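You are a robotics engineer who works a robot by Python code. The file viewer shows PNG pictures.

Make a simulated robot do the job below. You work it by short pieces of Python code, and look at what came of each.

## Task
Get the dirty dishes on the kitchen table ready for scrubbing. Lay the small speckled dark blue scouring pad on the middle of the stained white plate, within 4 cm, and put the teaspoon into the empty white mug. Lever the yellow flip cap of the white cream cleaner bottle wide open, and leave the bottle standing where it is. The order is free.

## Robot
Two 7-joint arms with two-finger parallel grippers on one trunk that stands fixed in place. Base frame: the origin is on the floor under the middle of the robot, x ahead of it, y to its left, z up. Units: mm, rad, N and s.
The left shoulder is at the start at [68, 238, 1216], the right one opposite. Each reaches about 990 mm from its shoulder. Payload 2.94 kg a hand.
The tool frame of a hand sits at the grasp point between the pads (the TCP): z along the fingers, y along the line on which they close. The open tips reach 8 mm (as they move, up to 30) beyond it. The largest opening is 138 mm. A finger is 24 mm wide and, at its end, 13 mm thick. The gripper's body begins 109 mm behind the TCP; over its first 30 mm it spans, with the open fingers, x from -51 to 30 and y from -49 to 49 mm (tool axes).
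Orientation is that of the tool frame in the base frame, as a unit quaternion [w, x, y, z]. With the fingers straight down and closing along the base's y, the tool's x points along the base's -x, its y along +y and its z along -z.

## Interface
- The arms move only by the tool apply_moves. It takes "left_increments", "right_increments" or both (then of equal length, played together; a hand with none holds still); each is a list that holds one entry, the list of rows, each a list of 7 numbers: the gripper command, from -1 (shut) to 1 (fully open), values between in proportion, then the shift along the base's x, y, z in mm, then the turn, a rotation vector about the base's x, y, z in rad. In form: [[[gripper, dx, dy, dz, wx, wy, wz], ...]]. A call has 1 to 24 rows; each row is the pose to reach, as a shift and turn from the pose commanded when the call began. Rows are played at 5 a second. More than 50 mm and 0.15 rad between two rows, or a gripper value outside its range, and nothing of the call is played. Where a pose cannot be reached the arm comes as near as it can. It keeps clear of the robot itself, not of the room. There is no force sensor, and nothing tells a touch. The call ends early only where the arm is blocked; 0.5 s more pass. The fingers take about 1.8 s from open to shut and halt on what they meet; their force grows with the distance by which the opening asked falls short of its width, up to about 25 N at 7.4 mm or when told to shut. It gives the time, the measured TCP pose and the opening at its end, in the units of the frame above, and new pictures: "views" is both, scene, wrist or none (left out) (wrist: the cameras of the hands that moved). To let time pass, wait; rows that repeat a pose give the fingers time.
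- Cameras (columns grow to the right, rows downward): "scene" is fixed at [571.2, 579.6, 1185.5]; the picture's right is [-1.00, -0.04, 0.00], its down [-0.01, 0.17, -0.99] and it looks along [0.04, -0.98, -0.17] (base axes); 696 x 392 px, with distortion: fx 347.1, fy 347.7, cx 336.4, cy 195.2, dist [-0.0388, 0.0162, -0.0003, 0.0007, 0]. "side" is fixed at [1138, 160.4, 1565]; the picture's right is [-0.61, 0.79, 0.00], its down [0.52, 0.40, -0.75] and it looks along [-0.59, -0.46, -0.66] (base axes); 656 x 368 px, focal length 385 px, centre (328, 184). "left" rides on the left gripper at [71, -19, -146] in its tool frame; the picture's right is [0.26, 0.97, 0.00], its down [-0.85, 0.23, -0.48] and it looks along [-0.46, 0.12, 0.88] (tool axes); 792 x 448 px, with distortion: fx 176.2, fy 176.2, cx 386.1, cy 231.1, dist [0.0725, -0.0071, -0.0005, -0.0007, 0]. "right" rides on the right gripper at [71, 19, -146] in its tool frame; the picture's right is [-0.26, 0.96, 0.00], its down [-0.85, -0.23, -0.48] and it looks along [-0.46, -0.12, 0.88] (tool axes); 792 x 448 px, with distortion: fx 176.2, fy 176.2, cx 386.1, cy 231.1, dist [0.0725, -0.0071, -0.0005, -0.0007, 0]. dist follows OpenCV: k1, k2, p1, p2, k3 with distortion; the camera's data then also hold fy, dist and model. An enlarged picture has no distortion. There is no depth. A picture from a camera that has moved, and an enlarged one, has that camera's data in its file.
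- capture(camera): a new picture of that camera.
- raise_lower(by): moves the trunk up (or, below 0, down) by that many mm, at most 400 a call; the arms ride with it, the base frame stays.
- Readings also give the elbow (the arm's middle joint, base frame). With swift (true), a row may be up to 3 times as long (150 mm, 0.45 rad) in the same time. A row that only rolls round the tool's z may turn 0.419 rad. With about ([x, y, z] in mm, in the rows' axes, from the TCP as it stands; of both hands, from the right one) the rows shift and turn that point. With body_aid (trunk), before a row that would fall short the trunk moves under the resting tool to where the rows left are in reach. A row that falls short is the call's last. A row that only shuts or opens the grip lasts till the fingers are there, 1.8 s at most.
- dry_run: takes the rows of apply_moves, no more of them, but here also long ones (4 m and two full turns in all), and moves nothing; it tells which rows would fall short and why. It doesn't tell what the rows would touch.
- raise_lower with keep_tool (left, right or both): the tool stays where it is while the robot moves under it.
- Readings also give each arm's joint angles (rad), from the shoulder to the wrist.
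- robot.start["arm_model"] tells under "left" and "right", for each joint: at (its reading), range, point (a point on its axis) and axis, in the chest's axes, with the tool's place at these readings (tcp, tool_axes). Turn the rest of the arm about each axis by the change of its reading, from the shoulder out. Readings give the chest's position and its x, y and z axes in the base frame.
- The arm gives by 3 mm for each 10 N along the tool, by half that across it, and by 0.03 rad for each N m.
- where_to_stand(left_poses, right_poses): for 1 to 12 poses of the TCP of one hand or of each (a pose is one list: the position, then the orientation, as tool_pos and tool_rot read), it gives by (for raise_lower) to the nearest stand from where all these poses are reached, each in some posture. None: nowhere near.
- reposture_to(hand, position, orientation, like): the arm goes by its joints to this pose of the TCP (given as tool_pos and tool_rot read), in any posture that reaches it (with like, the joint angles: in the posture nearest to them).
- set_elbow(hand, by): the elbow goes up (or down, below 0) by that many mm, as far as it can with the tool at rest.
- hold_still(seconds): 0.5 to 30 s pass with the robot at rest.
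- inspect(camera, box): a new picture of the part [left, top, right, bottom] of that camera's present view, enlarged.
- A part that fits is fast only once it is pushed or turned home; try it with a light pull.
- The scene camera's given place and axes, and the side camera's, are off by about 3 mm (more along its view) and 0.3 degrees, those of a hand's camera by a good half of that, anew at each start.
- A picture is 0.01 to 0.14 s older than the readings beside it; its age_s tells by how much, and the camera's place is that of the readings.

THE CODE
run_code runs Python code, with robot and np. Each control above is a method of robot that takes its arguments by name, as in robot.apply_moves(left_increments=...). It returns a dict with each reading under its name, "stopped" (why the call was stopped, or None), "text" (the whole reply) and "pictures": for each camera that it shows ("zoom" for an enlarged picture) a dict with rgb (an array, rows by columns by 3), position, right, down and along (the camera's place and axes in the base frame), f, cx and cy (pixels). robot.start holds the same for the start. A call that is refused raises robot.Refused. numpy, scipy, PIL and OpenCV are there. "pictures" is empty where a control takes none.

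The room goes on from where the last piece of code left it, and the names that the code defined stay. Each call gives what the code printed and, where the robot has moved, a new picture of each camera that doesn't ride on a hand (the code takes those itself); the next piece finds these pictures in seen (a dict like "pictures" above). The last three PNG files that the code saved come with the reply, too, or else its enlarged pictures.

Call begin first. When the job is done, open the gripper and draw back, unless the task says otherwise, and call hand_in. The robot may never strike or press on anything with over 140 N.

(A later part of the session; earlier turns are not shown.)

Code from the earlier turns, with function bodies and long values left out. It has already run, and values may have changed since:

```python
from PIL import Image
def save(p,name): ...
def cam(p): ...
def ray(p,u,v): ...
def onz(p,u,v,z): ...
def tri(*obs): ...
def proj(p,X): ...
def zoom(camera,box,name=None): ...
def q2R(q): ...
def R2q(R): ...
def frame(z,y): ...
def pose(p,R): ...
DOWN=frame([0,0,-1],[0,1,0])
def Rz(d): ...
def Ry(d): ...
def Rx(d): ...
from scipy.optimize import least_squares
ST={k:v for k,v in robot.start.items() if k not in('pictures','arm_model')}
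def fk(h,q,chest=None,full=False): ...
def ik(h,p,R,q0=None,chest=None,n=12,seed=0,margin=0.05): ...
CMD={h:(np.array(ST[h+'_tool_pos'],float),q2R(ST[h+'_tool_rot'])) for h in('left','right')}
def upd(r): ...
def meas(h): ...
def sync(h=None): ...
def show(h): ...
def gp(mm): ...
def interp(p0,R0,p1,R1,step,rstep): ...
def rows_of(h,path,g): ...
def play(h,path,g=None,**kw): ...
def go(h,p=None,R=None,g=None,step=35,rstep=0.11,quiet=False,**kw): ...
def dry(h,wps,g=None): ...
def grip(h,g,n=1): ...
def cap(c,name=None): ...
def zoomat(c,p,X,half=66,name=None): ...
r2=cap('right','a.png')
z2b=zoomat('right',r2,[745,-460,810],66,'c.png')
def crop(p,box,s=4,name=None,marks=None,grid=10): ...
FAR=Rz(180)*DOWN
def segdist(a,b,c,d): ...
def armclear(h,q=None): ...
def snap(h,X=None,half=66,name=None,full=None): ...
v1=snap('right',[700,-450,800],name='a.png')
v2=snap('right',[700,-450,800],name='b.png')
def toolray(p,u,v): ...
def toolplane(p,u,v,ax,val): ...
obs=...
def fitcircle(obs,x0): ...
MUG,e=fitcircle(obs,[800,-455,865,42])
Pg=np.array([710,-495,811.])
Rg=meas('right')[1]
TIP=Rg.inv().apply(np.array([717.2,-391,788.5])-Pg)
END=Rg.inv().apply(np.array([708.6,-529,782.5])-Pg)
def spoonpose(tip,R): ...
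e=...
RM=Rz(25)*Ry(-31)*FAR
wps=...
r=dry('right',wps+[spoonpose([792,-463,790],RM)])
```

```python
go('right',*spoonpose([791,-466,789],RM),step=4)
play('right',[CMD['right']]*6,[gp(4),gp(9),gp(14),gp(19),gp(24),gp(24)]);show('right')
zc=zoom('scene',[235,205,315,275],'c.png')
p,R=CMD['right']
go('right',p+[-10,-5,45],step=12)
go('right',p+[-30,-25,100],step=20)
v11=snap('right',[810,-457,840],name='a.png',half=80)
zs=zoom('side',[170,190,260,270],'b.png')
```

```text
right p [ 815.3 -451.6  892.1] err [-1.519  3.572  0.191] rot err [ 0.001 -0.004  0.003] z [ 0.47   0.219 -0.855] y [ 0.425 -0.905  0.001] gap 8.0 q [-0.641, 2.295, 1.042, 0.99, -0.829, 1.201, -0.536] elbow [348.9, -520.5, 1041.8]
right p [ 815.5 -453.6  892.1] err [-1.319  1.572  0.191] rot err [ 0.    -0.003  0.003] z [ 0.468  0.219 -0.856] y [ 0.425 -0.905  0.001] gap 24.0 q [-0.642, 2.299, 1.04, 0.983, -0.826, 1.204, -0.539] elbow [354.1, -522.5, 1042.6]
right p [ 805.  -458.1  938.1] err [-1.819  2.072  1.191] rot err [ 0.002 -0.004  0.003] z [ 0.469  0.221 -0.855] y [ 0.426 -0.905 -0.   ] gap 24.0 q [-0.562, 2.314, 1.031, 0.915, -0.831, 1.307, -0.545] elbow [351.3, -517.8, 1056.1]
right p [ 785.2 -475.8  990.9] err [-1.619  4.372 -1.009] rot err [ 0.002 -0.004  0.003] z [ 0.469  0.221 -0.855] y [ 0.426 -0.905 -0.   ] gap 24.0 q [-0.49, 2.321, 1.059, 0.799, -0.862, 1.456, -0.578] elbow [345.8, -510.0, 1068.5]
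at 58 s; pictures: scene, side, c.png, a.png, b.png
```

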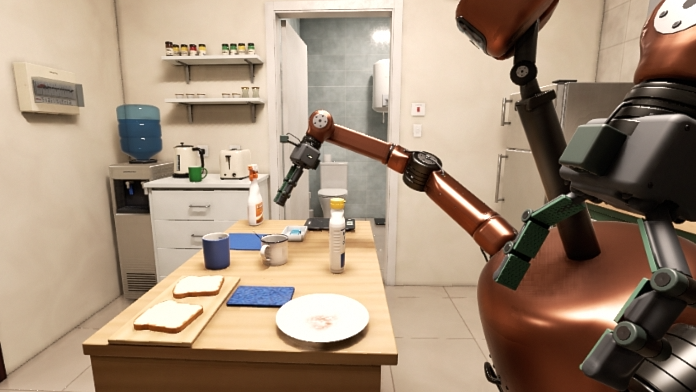

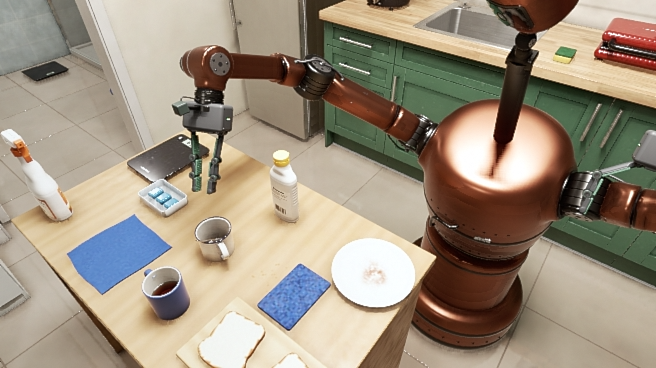

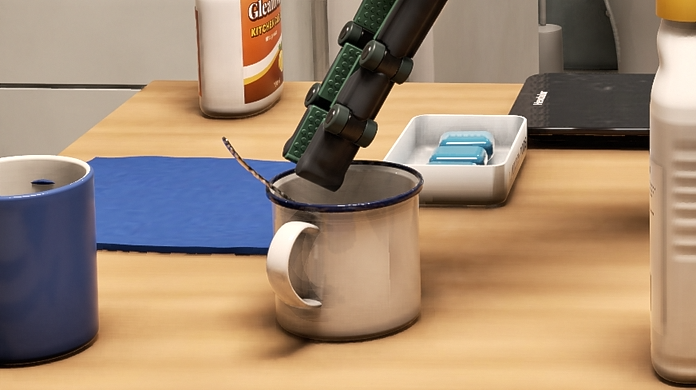

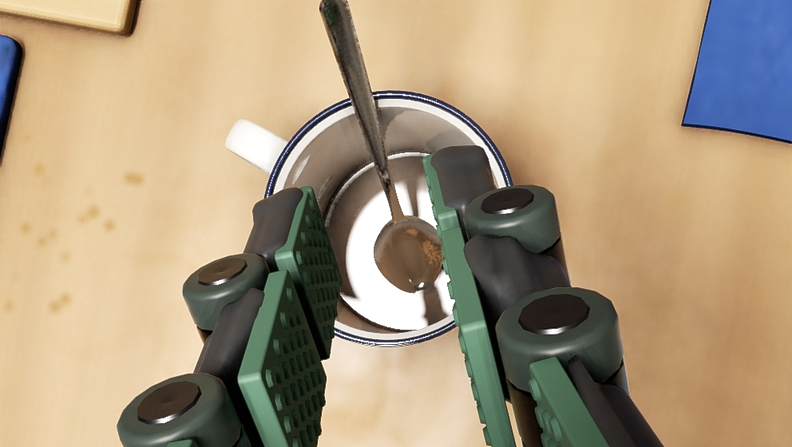

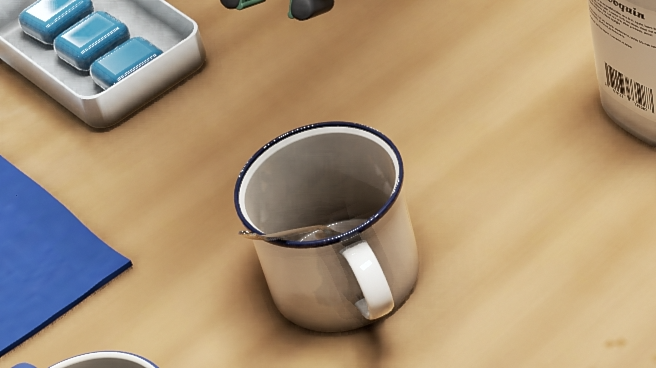

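```python
r=dry('right',[([700,-560,1040],Rz(10)*Ry(-30)*FAR),([620,-620,1050],Ry(-30)*FAR)])
if 'every row' in r['text']:
    go('right',[700,-560,1040],Rz(10)*Ry(-30)*FAR);go('right',[620,-620,1050],Ry(-30)*FAR)
print([onz(r2,u,v,787) for u,v in[(451,154),(494,142),(451,206),(487,200)]])
sync('left');ql=np.array(ST['left_joint angles'])
for t in(20,25,30):
  for nm,p in[('pad',[782,-208,803]),('padup',[765,-205,880]),('plate',[625,-94,825])]:
    for e,q in ik('left',np.array(p,float),Ry(-t)*DOWN,q0=ql,n=1): print(t,nm,round(e,2),q,fk('left',q,full=True)[2][3])
dry('left',[([520,150,1030],Ry(-28)*DOWN),([640,-60,980],Ry(-28)*DOWN),([740,-190,900],Ry(-28)*DOWN),([780,-208,803],Ry(-28)*DOWN)])
```

```text
every row is in reach
right p [ 696.  -558.3 1040.3] err [-4.   1.7  0.3] rot err [-0.001 -0.007  0.003] z [ 0.498  0.087 -0.863] y [ 0.177 -0.984  0.003] gap 24.0 q [-0.168, 2.149, 0.998, 0.894, -1.143, 1.627, -0.344] elbow [282.6, -546.6, 1062.8]
right p [ 615.5 -616.2 1051.8] err [-4.5  3.8  1.8] rot err [ 0.003 -0.003  0.003] z [ 0.502  0.004 -0.865] y [ 0.003 -1.    -0.003] gap 24.0 q [0.096, 1.976, 1.031, 1.002, -1.438, 1.826, -0.208] elbow [243.6, -582.3, 1026.3]
[array([ 713.257, -260.753,  787.   ]), array([ 716.668, -166.55 ,  787.   ]), array([ 864.662, -262.768,  787.   ]), array([ 876.236, -162.648,  787.   ])]
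20 pad 0.0 [ 2.337  0.234 -1.414  1.082  1.57  -1.506  1.353] [ 527.213  107.695 1007.615]
20 padup 0.0 [ 2.451  0.25  -1.377  1.033  1.656 -1.59   1.312] [ 509.151  104.158 1050.222]
20 plate 0.0 [ 2.414  0.685 -1.389  1.976  1.695 -1.521  1.816] [ 522.908  264.51  1075.451]
25 pad 0.0 [ 2.33   0.27  -1.434  1.201  1.484 -1.476  1.443] [ 531.58   120.643 1008.805]
25 padup 0.0 [ 2.442  0.291 -1.389  1.163  1.575 -1.557  1.4  ] [ 514.25   118.92  1051.715]
25 plate 0.0 [ 2.421  0.686 -1.407  2.039  1.608 -1.523  1.882] [ 521.878  264.362 1077.429]
30 pad 0.0 [ 2.321  0.295 -1.451  1.3    1.388 -1.461  1.527] [ 535.122  130.315 1007.685]
30 padup 0.0 [ 2.433  0.32  -1.402  1.271  1.488 -1.535  1.48 ] [ 518.161  130.038 1051.609]
30 plate 0.0 [ 2.428  0.683 -1.429  2.098  1.518 -1.533  1.949] [ 521.233  262.698 1078.884]
every row is in reach
at 60 s; pictures: scene, side
```

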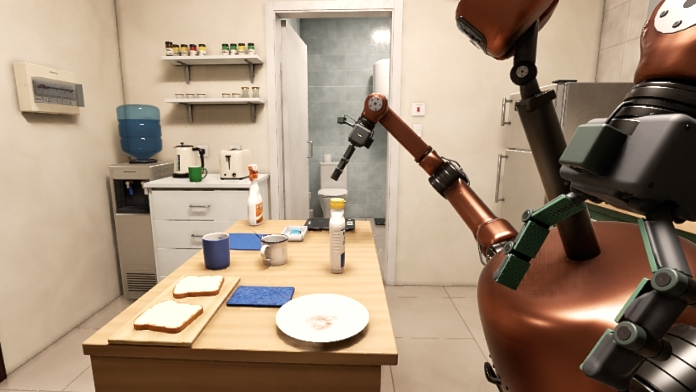

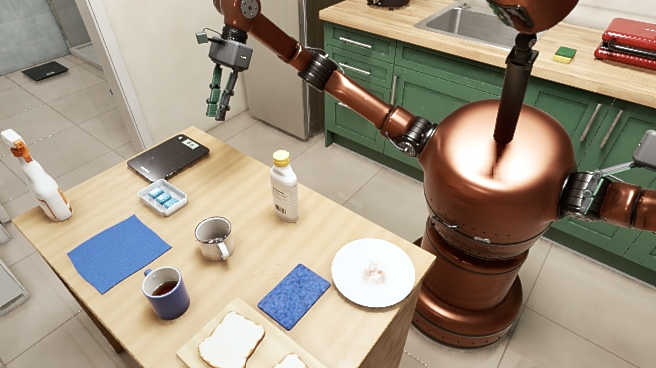

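```python
RP=Ry(-17)*DOWN
r=dry('left',[([520,150,1030],Ry(-25)*DOWN),([660,-80,990],RP),([775,-200,900],RP),([780,-210,803],RP)])
if 'every row' in r['text']:
    go('left',[520,150,1030],Ry(-25)*DOWN)
    go('left',[660,-80,990],RP)
    l1=snap('left',[650,-110,790],half=130,name='a.png')
    l1b=snap('left',[790,-210,790],half=70,name='b.png')
    go('left',[775,-200,900],RP)
    l2=snap('left',[790,-210,790],half=110,name='c.png')
```

```text
every row is in reach
left p [ 520.2  150.6 1029.1] err [ 0.2  0.6 -0.9] rot err [-0.    -0.001  0.002] z [ 0.424  0.    -0.906] y [-0.002  1.    -0.   ] gap 137.9 q [2.62, 1.351, -1.035, 2.225, 2.161, -1.847, 1.578] elbow [376.9, 480.5, 1121.1]
left p [660.8 -82.7 989.8] err [ 0.8 -2.7 -0.2] rot err [ 0.004 -0.004  0.001] z [ 0.297  0.004 -0.955] y [-0.001  1.     0.004] gap 137.9 q [2.564, 0.667, -1.251, 1.55, 1.888, -1.763, 1.492] elbow [491.5, 244.8, 1129.0]
left p [ 774.5 -198.1  901.4] err [-0.5  1.9  1.4] rot err [ 0.001 -0.     0.004] z [ 0.293  0.003 -0.956] y [-0.004  1.     0.001] gap 137.9 q [2.515, 0.286, -1.342, 1.056, 1.716, -1.658, 1.326] elbow [498.2, 112.9, 1075.3]
at 68 s; pictures: scene, side, a.png, b.png, c.png
```

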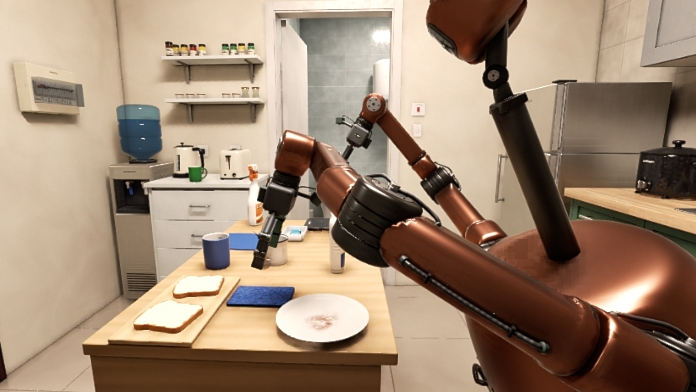

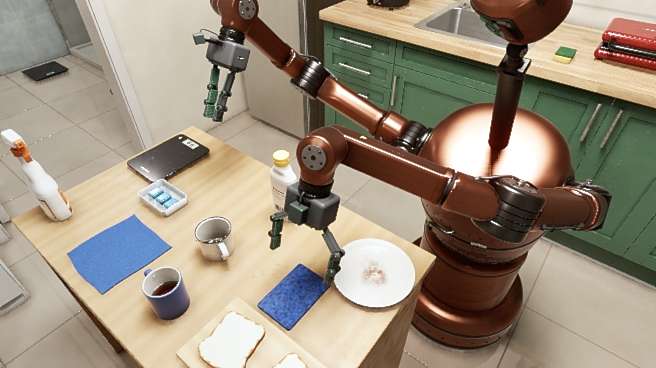

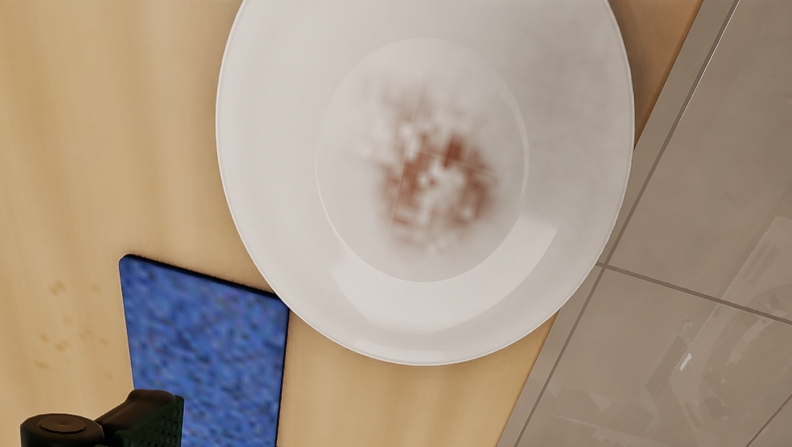

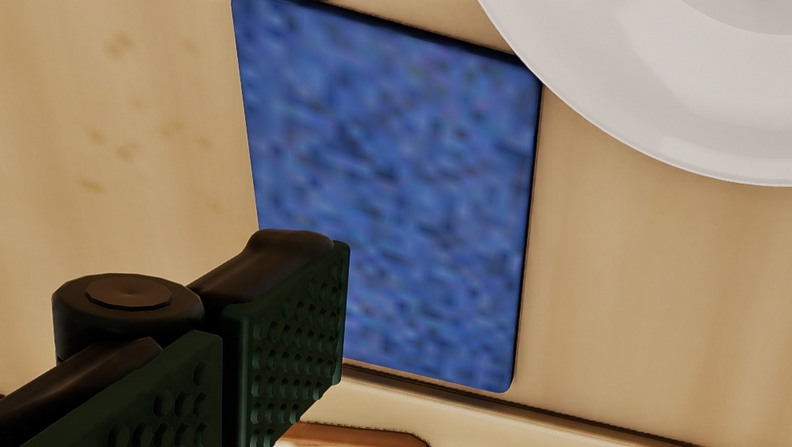

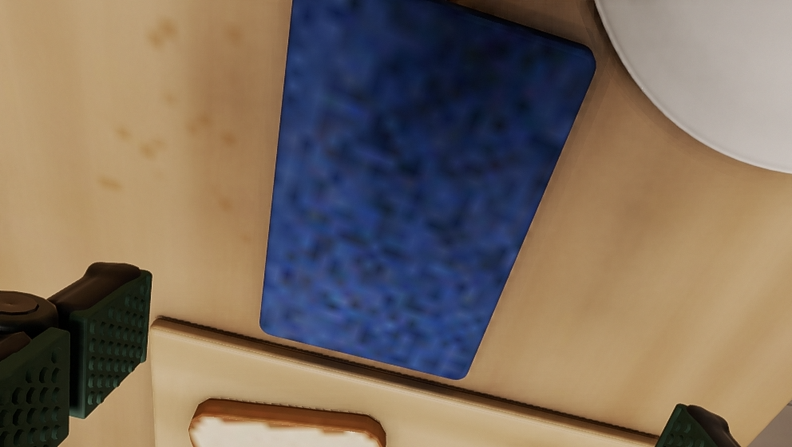

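```python
print('crumb',tri((l1b,119,44),(l2,161,33)),tri((l1b,91,186),(l2,110,183)))
for z in(787,):
    print('edge -y',[onz(l2,u,v,z) for u,v in[(291,10),(260,322)]],[onz(l1b,u,v,z) for u,v in[(232,10),(259,228)]])
    print('edge +y',[onz(l2,u,v,z) for u,v in[(595,70),(468,373)]],[onz(l1b,u,v,z) for u,v in[(540,90),(512,385)]])
    print('edge +x',[onz(l2,u,v,z) for u,v in[(270,335),(455,379)]])
    print('edge -x',[onz(l2,u,v,z) for u,v in[(460,8),(585,47)]])
l2p=snap('left',[650,-110,790],half=150,name='a.png')
obs=[(l1,[(243,0),(217,110),(232,215),(290,309),(350,350),(425,365),(500,348),(555,315),(600,258),(634,130),(609,0)]),(l2,[(594,0),(620,65),(690,135),(790,173)])]
PL,e=fitcircle(obs,[630,-94,800,105]);print(PL,e)
print([onz(l1,u,v,785) for u,v in[(316,165),(527,160),(420,282),(425,38)]])
```

```text
crumb (array([ 751.877, -303.527,  779.117]), [0.4, 0.4]) (array([ 811.324, -322.762,  783.618]), [0.2, 0.2])
edge -y [array([ 730.69 , -259.417,  787.   ]), array([ 859.107, -258.236,  787.   ])] [array([ 723.743, -259.833,  787.   ]), array([ 808.285, -259.562,  787.   ])]
edge +y [array([ 720.219, -160.579,  787.   ]), array([ 858.08 , -159.406,  787.   ])] [array([ 721.84 , -160.001,  787.   ]), array([ 857.933, -159.076,  787.   ])]
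edge +x [array([ 865.232, -253.064,  787.   ]), array([ 863.697, -164.112,  787.   ])]
edge -x [array([ 715.477, -208.084,  787.   ]), array([ 714.896, -166.557,  787.   ])]
[ 630.486 -100.787  797.613   99.821] 0.556667465275342
[array([ 640.178, -154.181,  785.   ]), array([609.678, -52.78 , 785.   ]), array([682.329, -87.916, 785.   ]), array([ 578.645, -113.674,  785.   ])]
at 68 s; pictures: a.png
```

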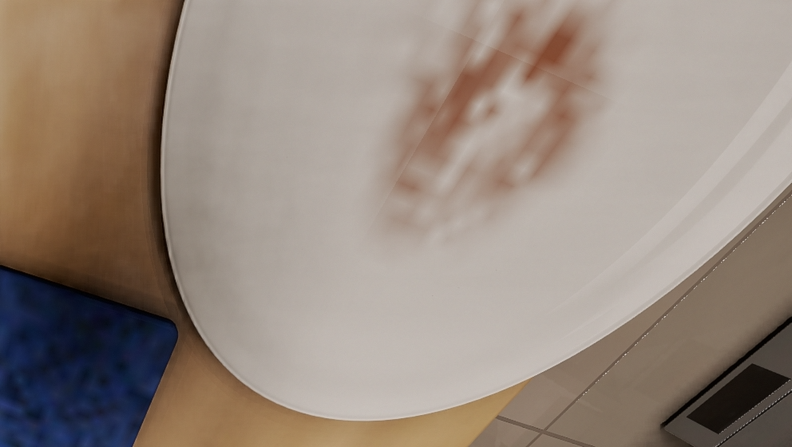

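```python
print('open',toolplane(l2,151,272,0,12),toolplane(l2,151,272,1,-69),toolplane(l2,678,404,0,12),toolplane(l2,678,404,1,69))
go('left',[783,-209.5,850],Rz(0.5)*RP,step=20)
ims=[]
fv={}
for g in(114,99):
    grip('left',gp(g),2)
    P,R=meas('left')
    fv[g]=snap('left',P+R.apply([0,0,20]),half=110)
    ims.append(fv[g]['rgb'])
Image.fromarray(ims[0]).save('a.png');Image.fromarray(ims[1]).save('b.png')
grip('left',gp(114),2)
```

```text
open [ 12.    -69.187   9.213] [ 12.222 -69.      8.645] [12.    71.406 11.046] [13.63  69.     6.825]
time: 69.2
left_tool_pos: [773.0, -212.2, 851.6]
left_tool_rot: [0.149, 0.0, 0.989, 0.004]
left_finger_gap: 137.9
left_joint angles: [2.456, 0.246, -1.391, 1.068, 1.686, -1.587, 1.349]
left_elbow: [507.5, 100.8, 1051.7]
right_tool_pos: [614.8, -617.6, 1053.6]
right_tool_rot: [-0.002, 0.965, 0.0, 0.262]
right_finger_gap: 24.0
right_joint angles: [0.143, 1.918, 1.136, 1.065, -1.524, 1.913, -0.183]
right_elbow: [234.4, -589.1, 1014.5]
left joints allow a turn about the tool's z of: [4.189, -1.745]
trunk travel left (down, up): [-55.0, 679.0]
chest position: [169.7, -1.3, 881.6]
chest axes: [[0.9047, 0.0006, -0.4261], [-0.0001, 1.0, 0.0012], [0.4261, -0.0011, 0.9047]]
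Traceback (most recent call last):
  File "code29", line 2, in <module>
    go('left',[783,-209.5,850],Rz(0.5)*RP,step=20)
    ~~^^^^^^^^^^^^^^^^^^^^^^^^^^^^^^^^^^^^^^^^^^^^
  File "code5", line 35, in go
    r=play(h,interp(p0,R0,p0 if p is None else p,R0 if R is None else R,step,rstep),g,**kw)
  File "code5", line 31, in play
    print(r['text']);raise RuntimeError('short')
                     ^^^^^^^^^^^^^^^^^^^^^^^^^^^
RuntimeError: short
at 69 s; pictures: scene, side
```

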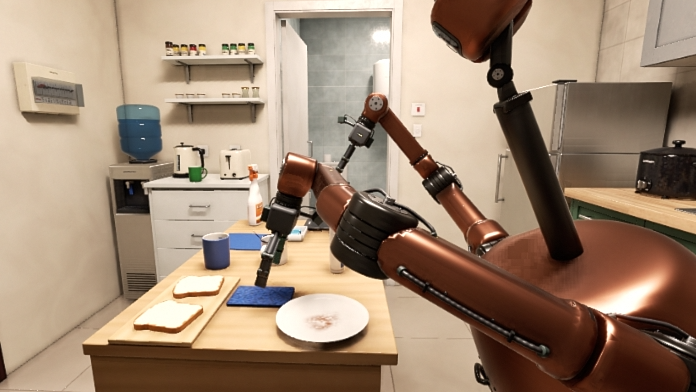

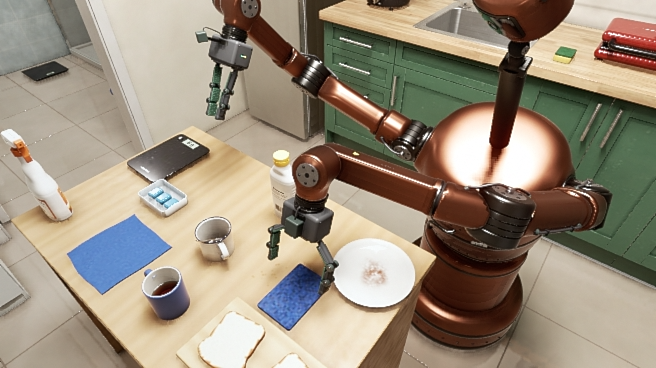

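```python
for i in range(3):
    r=robot.hold_still(seconds=1);upd(r);show('left');print(ST['chest position'],ST['chest axes'][0], fk('left',ST['left_joint angles'])[0])
```

```text
left p [ 777.2 -211.3  852.8] err [-5.8 -1.8  2.8] rot err [ 0.005 -0.     0.   ] z [ 0.293  0.007 -0.956] y [-0.009  1.     0.005] gap 137.9 q [2.443, 0.23, -1.393, 1.014, 1.684, -1.585, 1.316] elbow [509.2, 98.2, 1041.6]
[161.8, -1.2, 881.9] [0.9083, 0.0005, -0.4183] [ 776.855 -210.251  852.038]
left p [ 779.6 -210.6  850.1] err [-3.4 -1.1  0.1] rot err [ 0.005 -0.     0.   ] z [ 0.293  0.007 -0.956] y [-0.009  1.     0.005] gap 137.9 q [2.443, 0.234, -1.393, 1.023, 1.682, -1.585, 1.323] elbow [508.2, 97.3, 1046.3]
[164.2, -1.4, 882.1] [0.9071, 0.0005, -0.4209] [ 778.638 -209.782  850.814]
left p [ 779.6 -210.4  849.9] err [-3.4 -0.9 -0.1] rot err [ 0.004 -0.002  0.002] z [ 0.295  0.007 -0.956] y [-0.011  1.     0.004] gap 137.9 q [2.45, 0.248, -1.391, 1.061, 1.684, -1.585, 1.347] elbow [508.7, 101.2, 1050.3]
[170.1, -1.5, 881.5] [0.904, 0.0005, -0.4275] [ 777.611 -210.628  849.616]
at 72 s; pictures: scene, side
```

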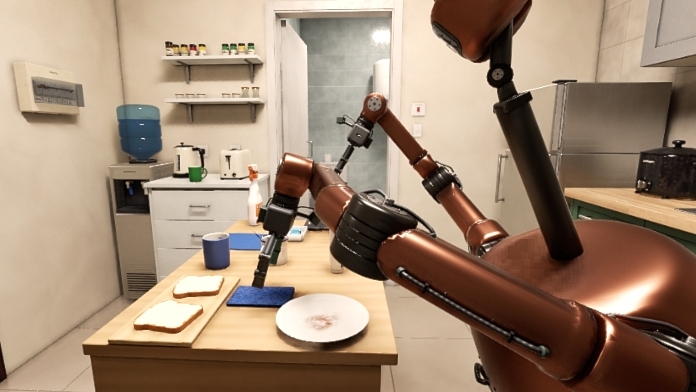

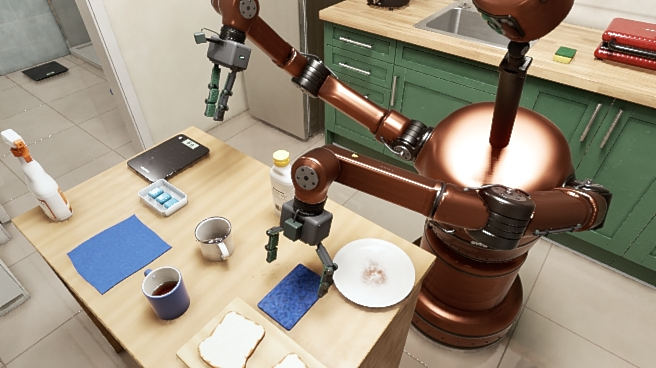

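```python
RP=Rz(0.5)*Ry(-26)*DOWN
try: go('left',[772,-209.5,850],RP,step=20,rstep=0.06)
except RuntimeError: pass
for i in range(4):
    r=robot.hold_still(seconds=0.7);upd(r);print(meas('left')[0],ST['chest position'],ST['left_joint angles'])
```

```text
left p [ 775.6 -210.5  844. ] err [ 3.6 -1.  -6. ] rot err [0.004 0.002 0.   ] z [ 0.436  0.008 -0.9  ] y [-0.009  1.     0.004] gap 137.9 q [2.417, 0.278, -1.452, 1.183, 1.555, -1.494, 1.436] elbow [517.3, 115.9, 1038.4]
[ 778.6 -210.   843.6] [158.9, -1.6, 881.6] [2.433, 0.295, -1.449, 1.232, 1.553, -1.501, 1.471]
[ 777.  -210.2  846.2] [169.1, -0.7, 882.1] [2.449, 0.312, -1.445, 1.279, 1.552, -1.51, 1.506]
[ 774.1 -211.6  848. ] [166.8, -1.2, 880.9] [2.45, 0.312, -1.443, 1.283, 1.553, -1.513, 1.508]
[ 770.9 -210.6  848.2] [157.0, -1.6, 882.4] [2.44, 0.3, -1.445, 1.248, 1.555, -1.506, 1.484]
at 77 s; pictures: scene, side
```

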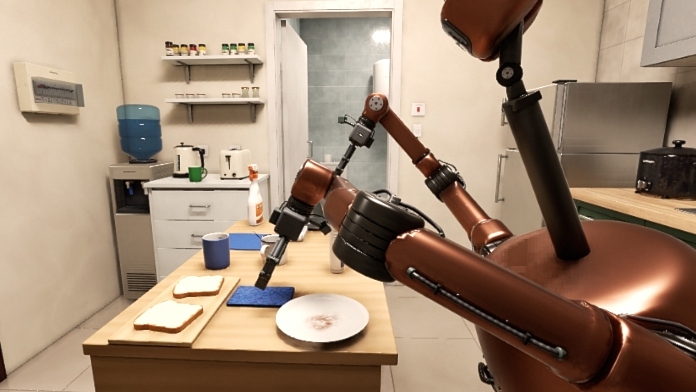

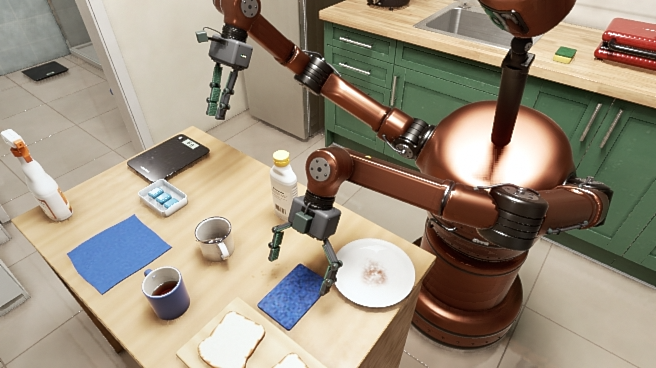

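```python
def watch(h,n=5,dt=0.7):
    for i in range(n):
        r=robot.hold_still(seconds=dt);upd(r);print(ST['time'],meas(h)[0],ST['chest position'])
def sgo(*a,**k):
    try: go(*a,**k)
    except RuntimeError as e: print('!!',e)
sgo('left',[765,-205,885],RP,step=20)
r=dry('right',[([500,-620,1060],Ry(-30)*FAR),([400,-600,1050],Ry(-35)*FAR)])
if 'every row' in r['text']:
    sgo('right',[500,-620,1060],Ry(-30)*FAR);sgo('right',[400,-600,1050],Ry(-35)*FAR)
watch('left',8)
```

```text
left p [ 768.2 -204.7  881.1] err [ 3.2  0.3 -3.9] rot err [0.006 0.002 0.003] z [ 0.436  0.01  -0.9  ] y [-0.012  1.     0.006] gap 137.9 q [2.47, 0.298, -1.435, 1.176, 1.599, -1.529, 1.417] elbow [510.2, 118.1, 1060.5]
every row is in reach
right p [ 499.8 -615.9 1061.1] err [-0.2  4.1  1.1] rot err [ 0.004 -0.     0.007] z [ 0.5    0.007 -0.866] y [ 0.007 -1.    -0.004] gap 24.0 q [-0.703, 1.763, 2.053, 1.244, -1.513, 2.021, -0.141] elbow [174.3, -608.2, 998.2]
right p [ 397.7 -596.8 1051.4] err [-2.3  3.2  1.4] rot err [-0.004 -0.     0.001] z [ 0.574 -0.003 -0.819] y [ 0.001 -1.     0.004] gap 24.0 q [-0.761, 1.494, 2.159, 1.524, -1.342, 2.002, -0.068] elbow [81.8, -612.9, 961.2]
84.0 [ 766.4 -204.9  882. ] [141.7, -0.0, 885.3]
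84.7 [ 766.5 -204.7  881.9] [141.7, -0.0, 885.3]
85.4 [ 766.5 -204.7  881.9] [141.7, -0.0, 885.3]
86.1 [ 766.5 -204.7  882. ] [141.7, -0.0, 885.3]
86.8 [ 766.5 -204.7  881.9] [141.7, -0.0, 885.3]
87.5 [ 766.5 -204.7  881.9] [141.7, -0.0, 885.3]
88.2 [ 766.5 -204.7  881.9] [141.7, -0.0, 885.3]
88.9 [ 766.5 -204.7  882. ] [141.7, -0.0, 885.3]
at 89 s; pictures: scene, side
```

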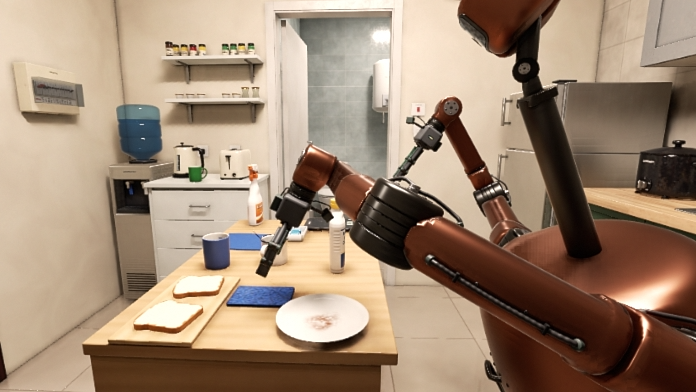

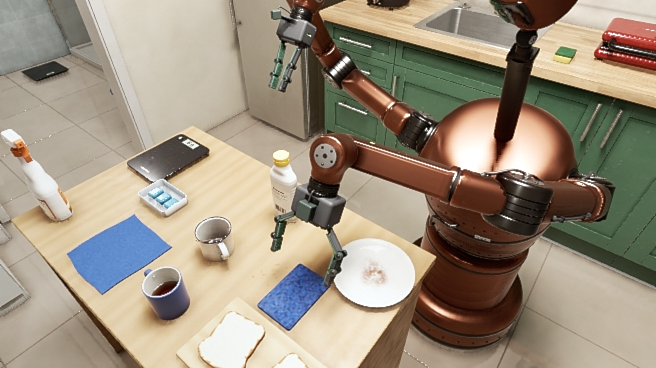

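```python
RP=Rz(0.5)*Ry(-22)*DOWN
sgo('left',[778,-209.5,850],RP,step=15,rstep=0.05)
watch('left',3)
fv={}
for g,n in((99,'a.png'),(114,'b.png')):
    grip('left',gp(g),2)
    P,R=meas('left')
    fv[g]=snap('left',P+R.apply([0,0,20]),half=110,name=n)
```

```text
left p [ 778.8 -210.5  849.3] err [ 0.8 -1.  -0.7] rot err [ 0.    -0.007  0.001] z [ 0.381  0.004 -0.925] y [-0.01  1.    0.  ] gap 137.9 q [2.409, 0.236, -1.428, 1.054, 1.607, -1.52, 1.347] elbow [514.5, 100.8, 1037.2]
91.6 [ 778.7 -210.6  849. ] [141.7, -0.0, 885.3]
92.3 [ 778.7 -210.6  849. ] [141.7, -0.0, 885.3]
93.0 [ 778.7 -210.6  849. ] [141.7, -0.0, 885.3]
left gap 98.8
left gap 114.1
at 95 s; pictures: scene, side, a.png, b.png
```

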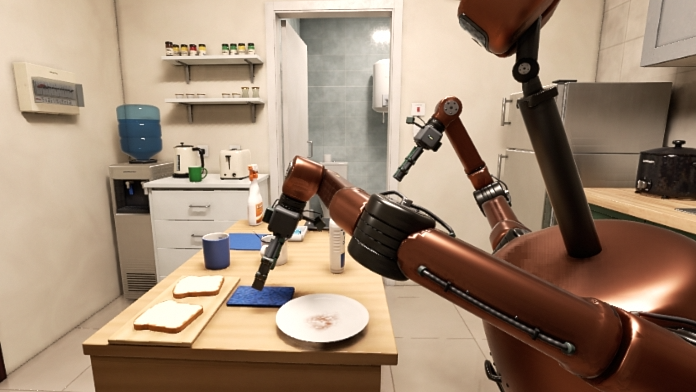

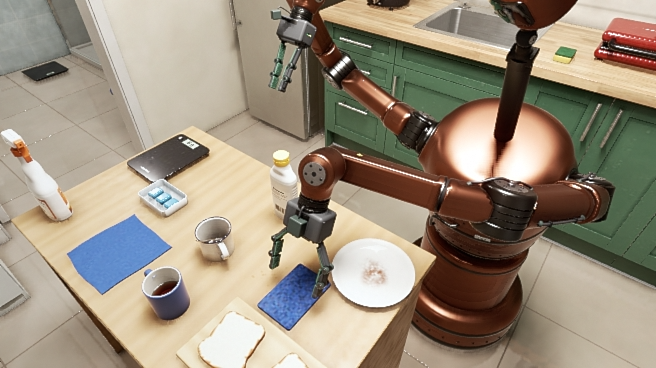

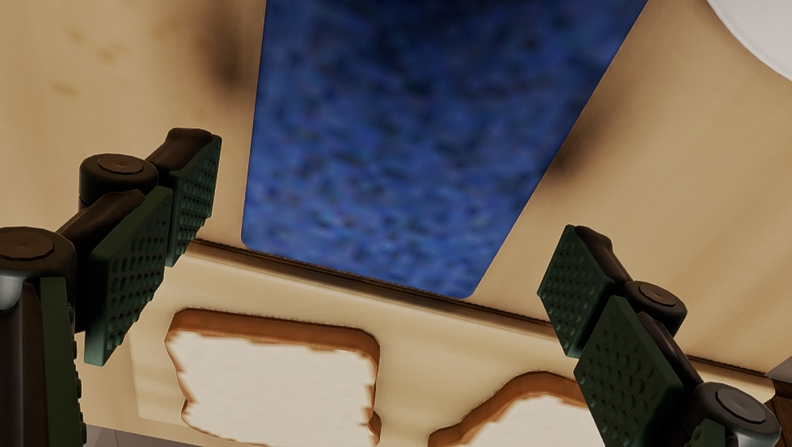

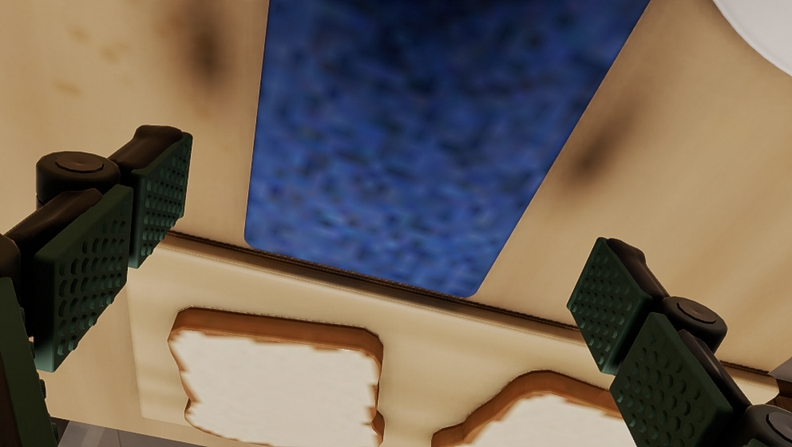

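```python
print(99,toolplane(fv[99],221,137,0,12),toolplane(fv[99],567,225,0,12))
print(114,toolplane(fv[114],192,134,0,12),toolplane(fv[114],599,237,0,12))
print([onz(fv[114],u,v,787) for u,v in[(269,5),(245,235),(646,5),(478,290)]])
sgo('left',[780,-209,820],RP,step=10)
sgo('left',[780,-209,809],RP,step=4)
l3=snap('left',[785,-209,785],half=120,name='a.png')
zs=zoom('side',[255,245,355,335],'b.png')
zc=zoom('scene',[215,260,305,315],'c.png')
```

```text
99 [ 12.    -51.193  20.653] [12.    47.28  21.416]
114 [ 12.    -58.502  16.416] [12.    55.178 17.208]
[array([ 758.448, -260.186,  787.   ]), array([ 858.688, -259.527,  787.   ]), array([ 727.313, -161.663,  787.   ]), array([ 857.519, -161.025,  787.   ])]
left p [ 780.  -211.9  820.7] err [ 0.  -2.9  0.7] rot err [ 0.002 -0.003  0.002] z [ 0.377  0.006 -0.926] y [-0.011  1.     0.002] gap 114.1 q [2.367, 0.237, -1.442, 1.094, 1.574, -1.492, 1.377] elbow [522.3, 104.4, 1022.9]
left p [ 780.  -209.7  808.4] err [ 0.  -0.7 -0.6] rot err [ 0.002 -0.003  0.002] z [ 0.377  0.006 -0.926] y [-0.011  1.     0.002] gap 114.1 q [2.351, 0.243, -1.447, 1.119, 1.562, -1.482, 1.396] elbow [521.1, 106.7, 1020.1]
at 98 s; pictures: scene, side, a.png, b.png, c.png
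```

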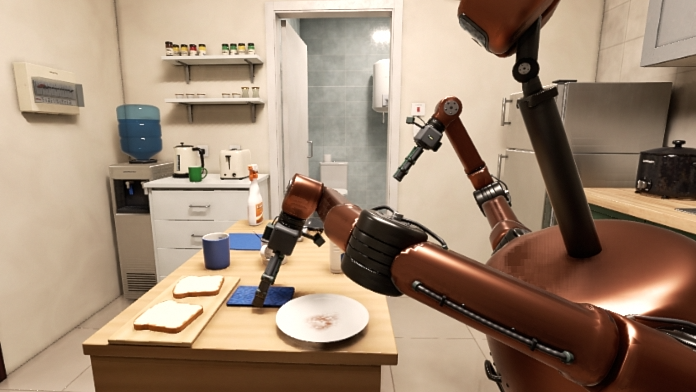

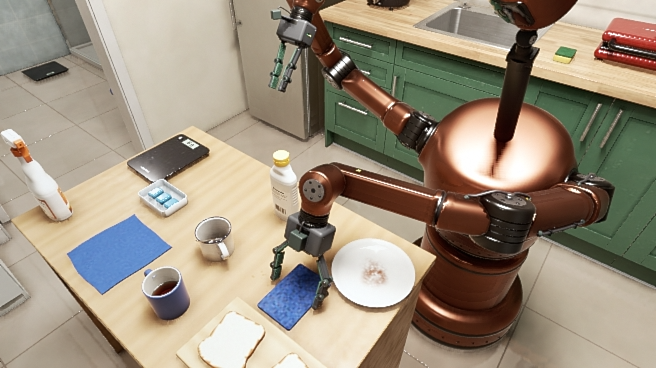

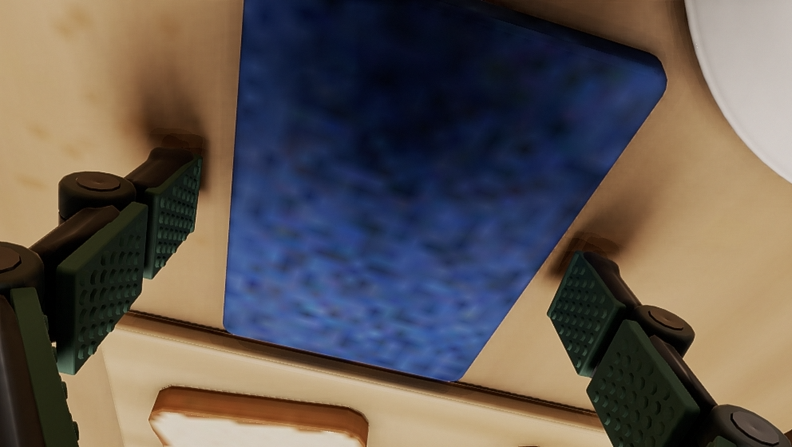

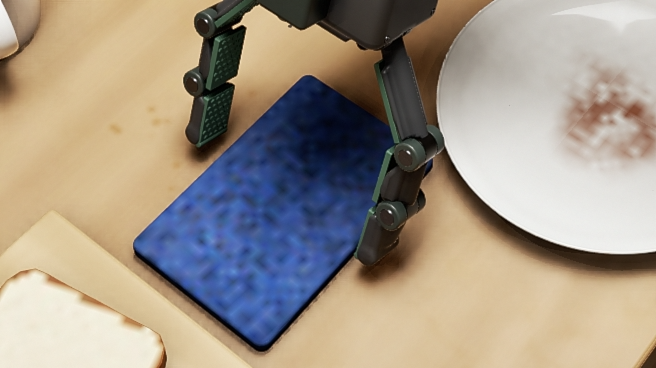

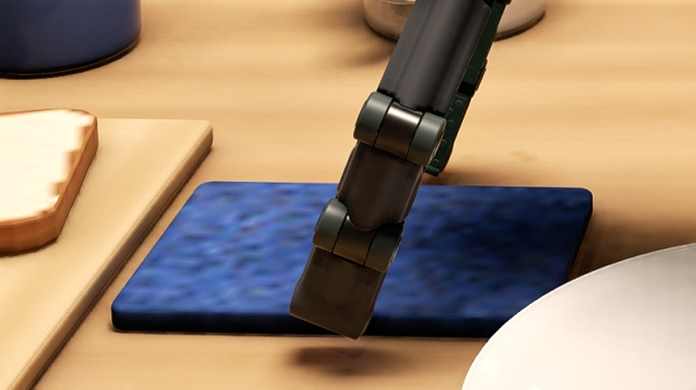

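```python
sgo('left',[781,-209,806.5],RP,step=4)
play('left',[CMD['left']]*4,[gp(110),gp(107),gp(104),gp(104)]);show('left')
l4=snap('left',[785,-209,785],half=120,name='a.png')
zs=zoom('side',[255,245,355,335],'b.png')
zc=zoom('scene',[230,280,290,315],'c.png')
```

```text
left p [ 779.8 -210.   805.5] err [-1.2 -1.  -1. ] rot err [ 0.002 -0.003  0.002] z [ 0.377  0.006 -0.926] y [-0.011  1.     0.002] gap 114.1 q [2.346, 0.243, -1.449, 1.124, 1.559, -1.478, 1.4] elbow [525.3, 113.6, 1013.7]
left p [ 779.4 -209.7  806. ] err [-1.6 -0.7 -0.5] rot err [ 0.    -0.     0.001] z [ 0.375  0.004 -0.927] y [-0.01  1.    0.  ] gap 103.7 q [2.346, 0.248, -1.447, 1.129, 1.559, -1.477, 1.401] elbow [523.5, 112.3, 1018.0]
at 100 s; pictures: scene, side, a.png, b.png, c.png
```

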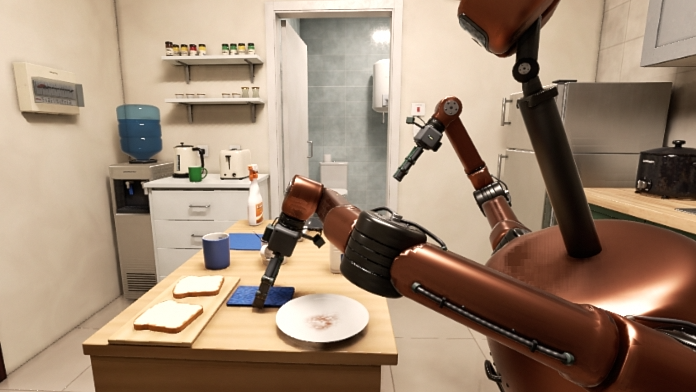

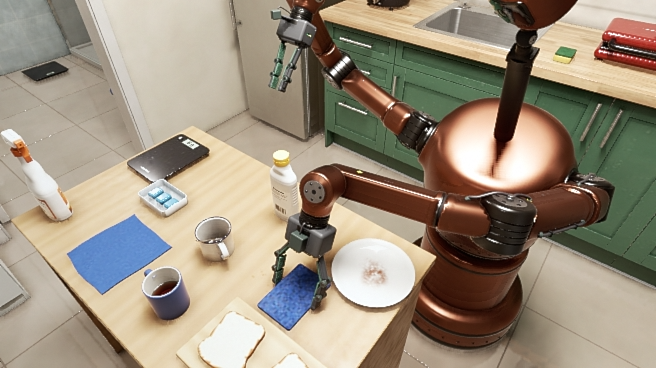

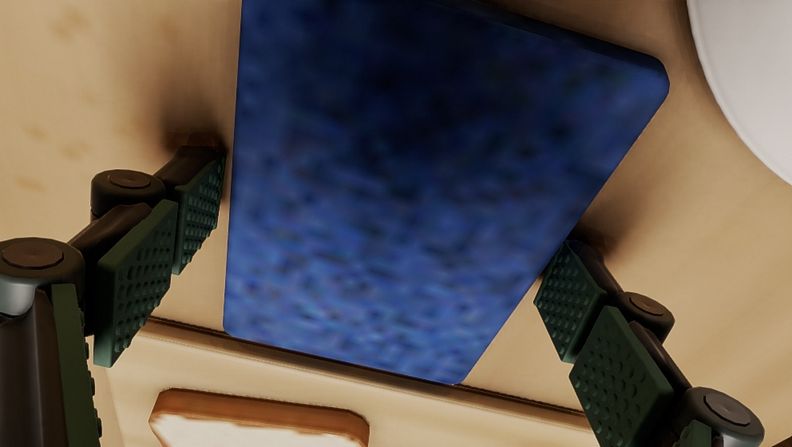

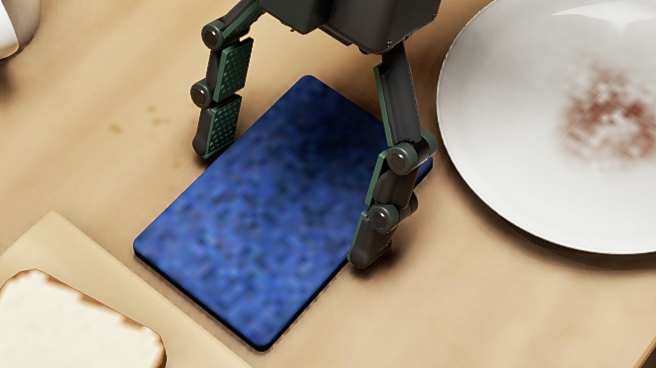

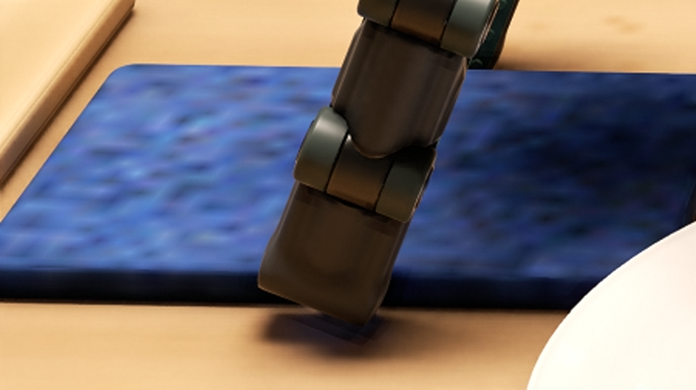

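```python
play('left',[CMD['left']]*6,[gp(100),gp(96),gp(92.5),gp(92.5),gp(92.5),gp(92.5)]);show('left')
sgo('left',[781,-209,830],RP,step=6)
l5=snap('left',[785,-209,810],half=120,name='a.png')
zs=zoom('side',[255,235,355,335],'b.png')
zc=zoom('scene',[215,260,305,315],'c.png')
```

```text
left p [ 780.7 -211.8  806.7] err [-0.3 -2.8  0.2] rot err [ 0.    -0.     0.001] z [ 0.375  0.004 -0.927] y [-0.01  1.    0.  ] gap 92.0 q [2.346, 0.243, -1.443, 1.121, 1.559, -1.48, 1.398] elbow [525.7, 109.3, 1016.1]
left p [ 782.4 -209.9  828.6] err [ 1.4 -0.9 -1.4] rot err [ 0.004 -0.     0.004] z [ 0.375  0.008 -0.927] y [-0.013  1.     0.004] gap 91.5 q [2.4, 0.241, -1.463, 1.077, 1.618, -1.487, 1.361] elbow [517.3, 106.8, 1033.0]
at 103 s; pictures: scene, side, a.png, b.png, c.png
```

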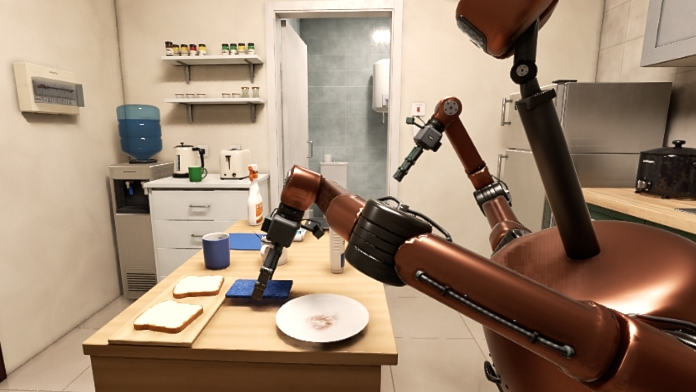

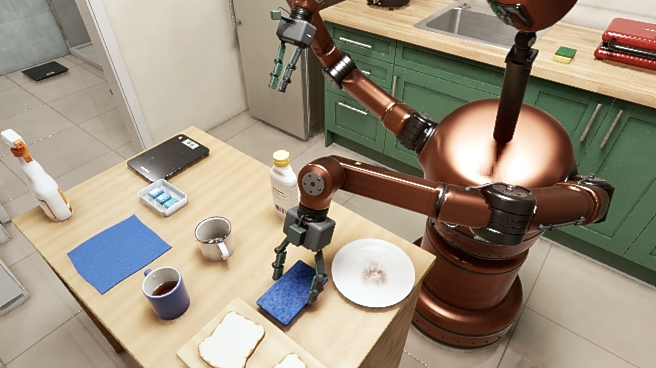

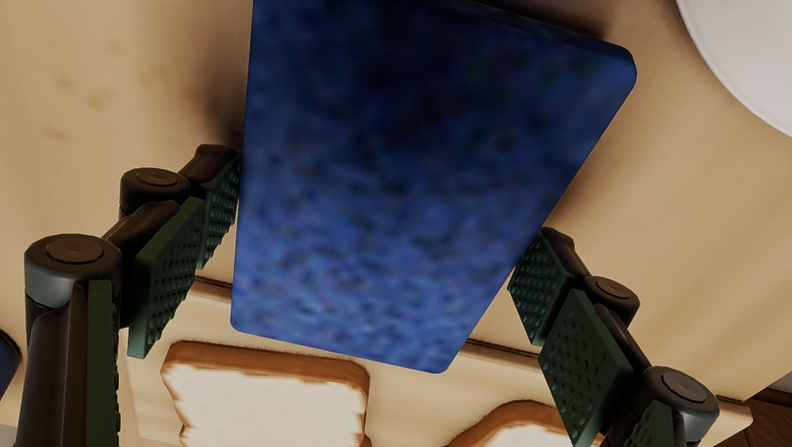

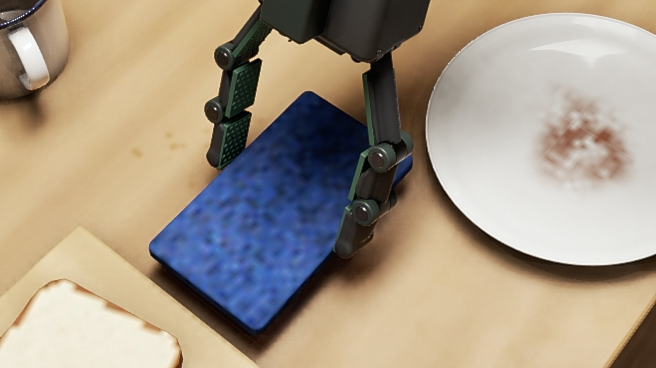

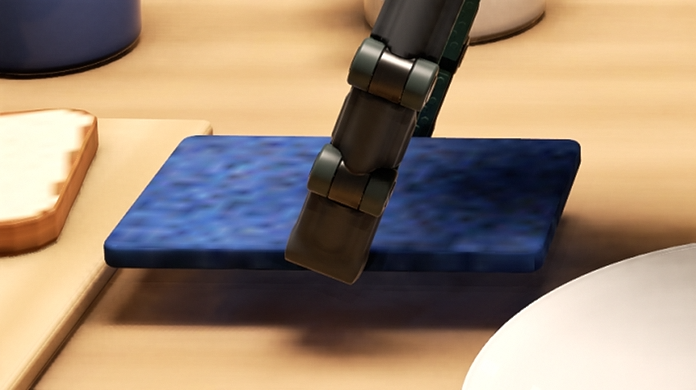

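```python
r=dry('left',[([775,-205,860],RP),([621,-99.5,860],RP),([621,-99.5,820],RP)])
if 'every row' in r['text']:
    sgo('left',[775,-205,860],RP,step=12)
    sgo('left',[621,-99.5,860],RP,step=15)
    sgo('left',[621,-99.5,829],RP,step=8)
    l6=snap('left',[630,-100,800],half=170,name='a.png')
    zs=zoom('side',[320,225,430,315],'b.png')
    zc=zoom('scene',[270,280,375,350],'c.png')
```

```text
every row is in reach
left p [ 775.8 -206.3  859.7] err [ 0.8 -1.3 -0.3] rot err [ 0.002 -0.     0.002] z [ 0.375  0.006 -0.927] y [-0.011  1.     0.002] gap 91.5 q [2.433, 0.257, -1.431, 1.072, 1.634, -1.529, 1.347] elbow [511.8, 107.4, 1045.6]
left p [621.5 -99.6 860.1] err [ 0.5 -0.1  0.1] rot err [-0.    -0.005  0.003] z [ 0.379  0.004 -0.925] y [-0.012  1.    -0.   ] gap 91.6 q [2.438, 0.675, -1.346, 1.955, 1.703, -1.574, 1.824] elbow [517.4, 259.3, 1089.1]
left p [620.7 -99.8 827.9] err [-0.3 -0.3 -1.1] rot err [ 0.    -0.     0.001] z [ 0.375  0.004 -0.927] y [-0.01  1.    0.  ] gap 91.6 q [2.416, 0.67, -1.388, 1.993, 1.663, -1.532, 1.861] elbow [522.1, 256.2, 1078.8]
at 108 s; pictures: scene, side, a.png, b.png, c.png
```

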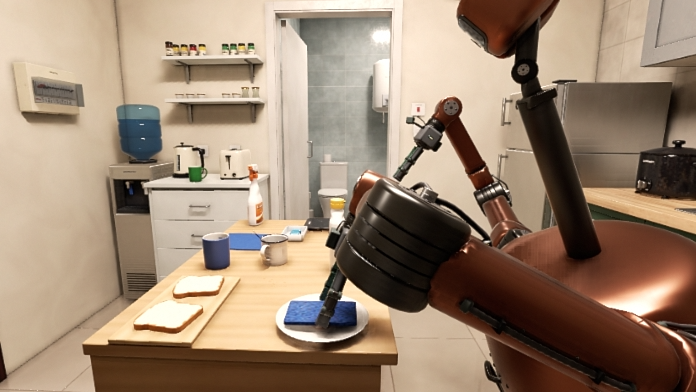

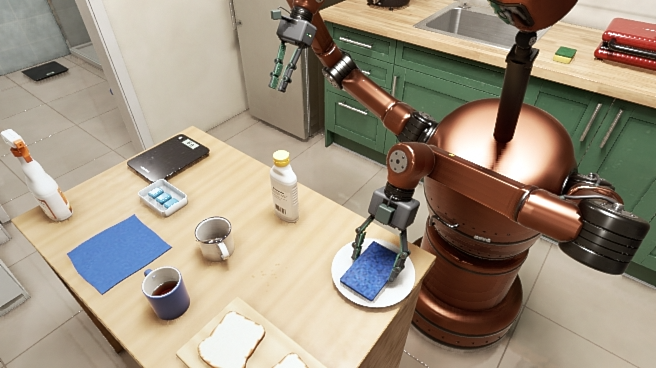

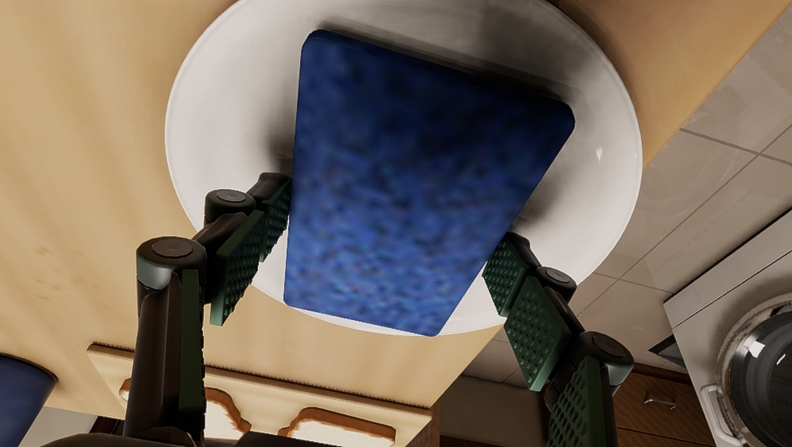

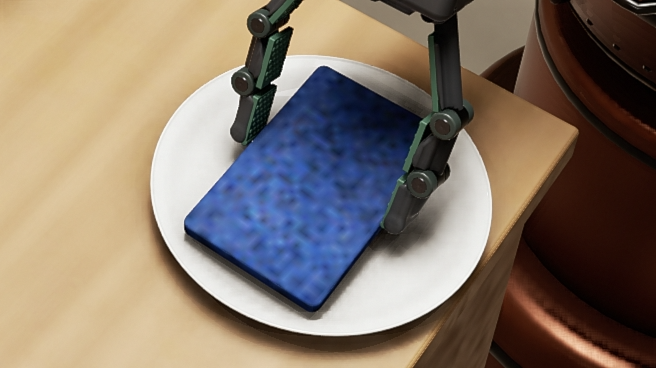

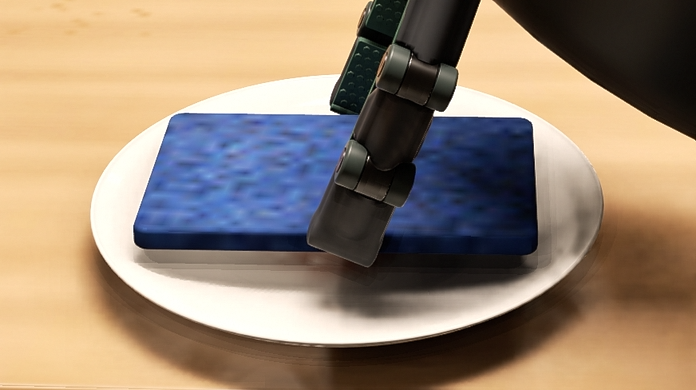

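```python
sgo('left',[621,-99.5,823],RP,step=3)
zc=zoom('scene',[270,280,375,350],'c.png')
play('left',[CMD['left']]*6,[gp(96),gp(100),gp(105),gp(111),gp(118),gp(118)]);show('left')
sgo('left',[625,-99.5,870],RP,step=12)
sgo('left',[665,-95,950],RP,step=25)
l7=snap('left',[630,-100,800],half=150,name='a.png')
zs=zoom('side',[320,225,430,315],'b.png')
```

```text
left p [ 620.7 -100.9  822.8] err [-0.3 -1.4 -0.2] rot err [ 0.    -0.     0.001] z [ 0.375  0.004 -0.927] y [-0.01  1.    0.  ] gap 92.0 q [2.409, 0.665, -1.393, 1.997, 1.655, -1.529, 1.868] elbow [519.4, 254.7, 1075.1]
left p [ 620.4 -100.7  822.6] err [-0.6 -1.2 -0.4] rot err [-0.002 -0.007  0.003] z [ 0.381  0.002 -0.925] y [-0.012  1.    -0.002] gap 118.6 q [2.407, 0.67, -1.393, 2.007, 1.646, -1.525, 1.874] elbow [517.9, 258.1, 1077.2]
left p [ 624.9 -100.1  868.8] err [-0.1 -0.6 -1.2] rot err [-0.002 -0.005  0.003] z [ 0.379  0.002 -0.925] y [-0.012  1.    -0.002] gap 118.6 q [2.454, 0.675, -1.339, 1.929, 1.714, -1.581, 1.806] elbow [511.8, 259.5, 1092.1]
left p [663.5 -95.3 949.6] err [-1.5 -0.3 -0.4] rot err [-0.002 -0.005  0.001] z [ 0.379  0.002 -0.925] y [-0.01   1.    -0.002] gap 118.6 q [2.517, 0.667, -1.293, 1.691, 1.777, -1.67, 1.604] elbow [500.5, 252.6, 1117.4]
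at 115 s; pictures: scene, side, c.png, a.png, b.png
```

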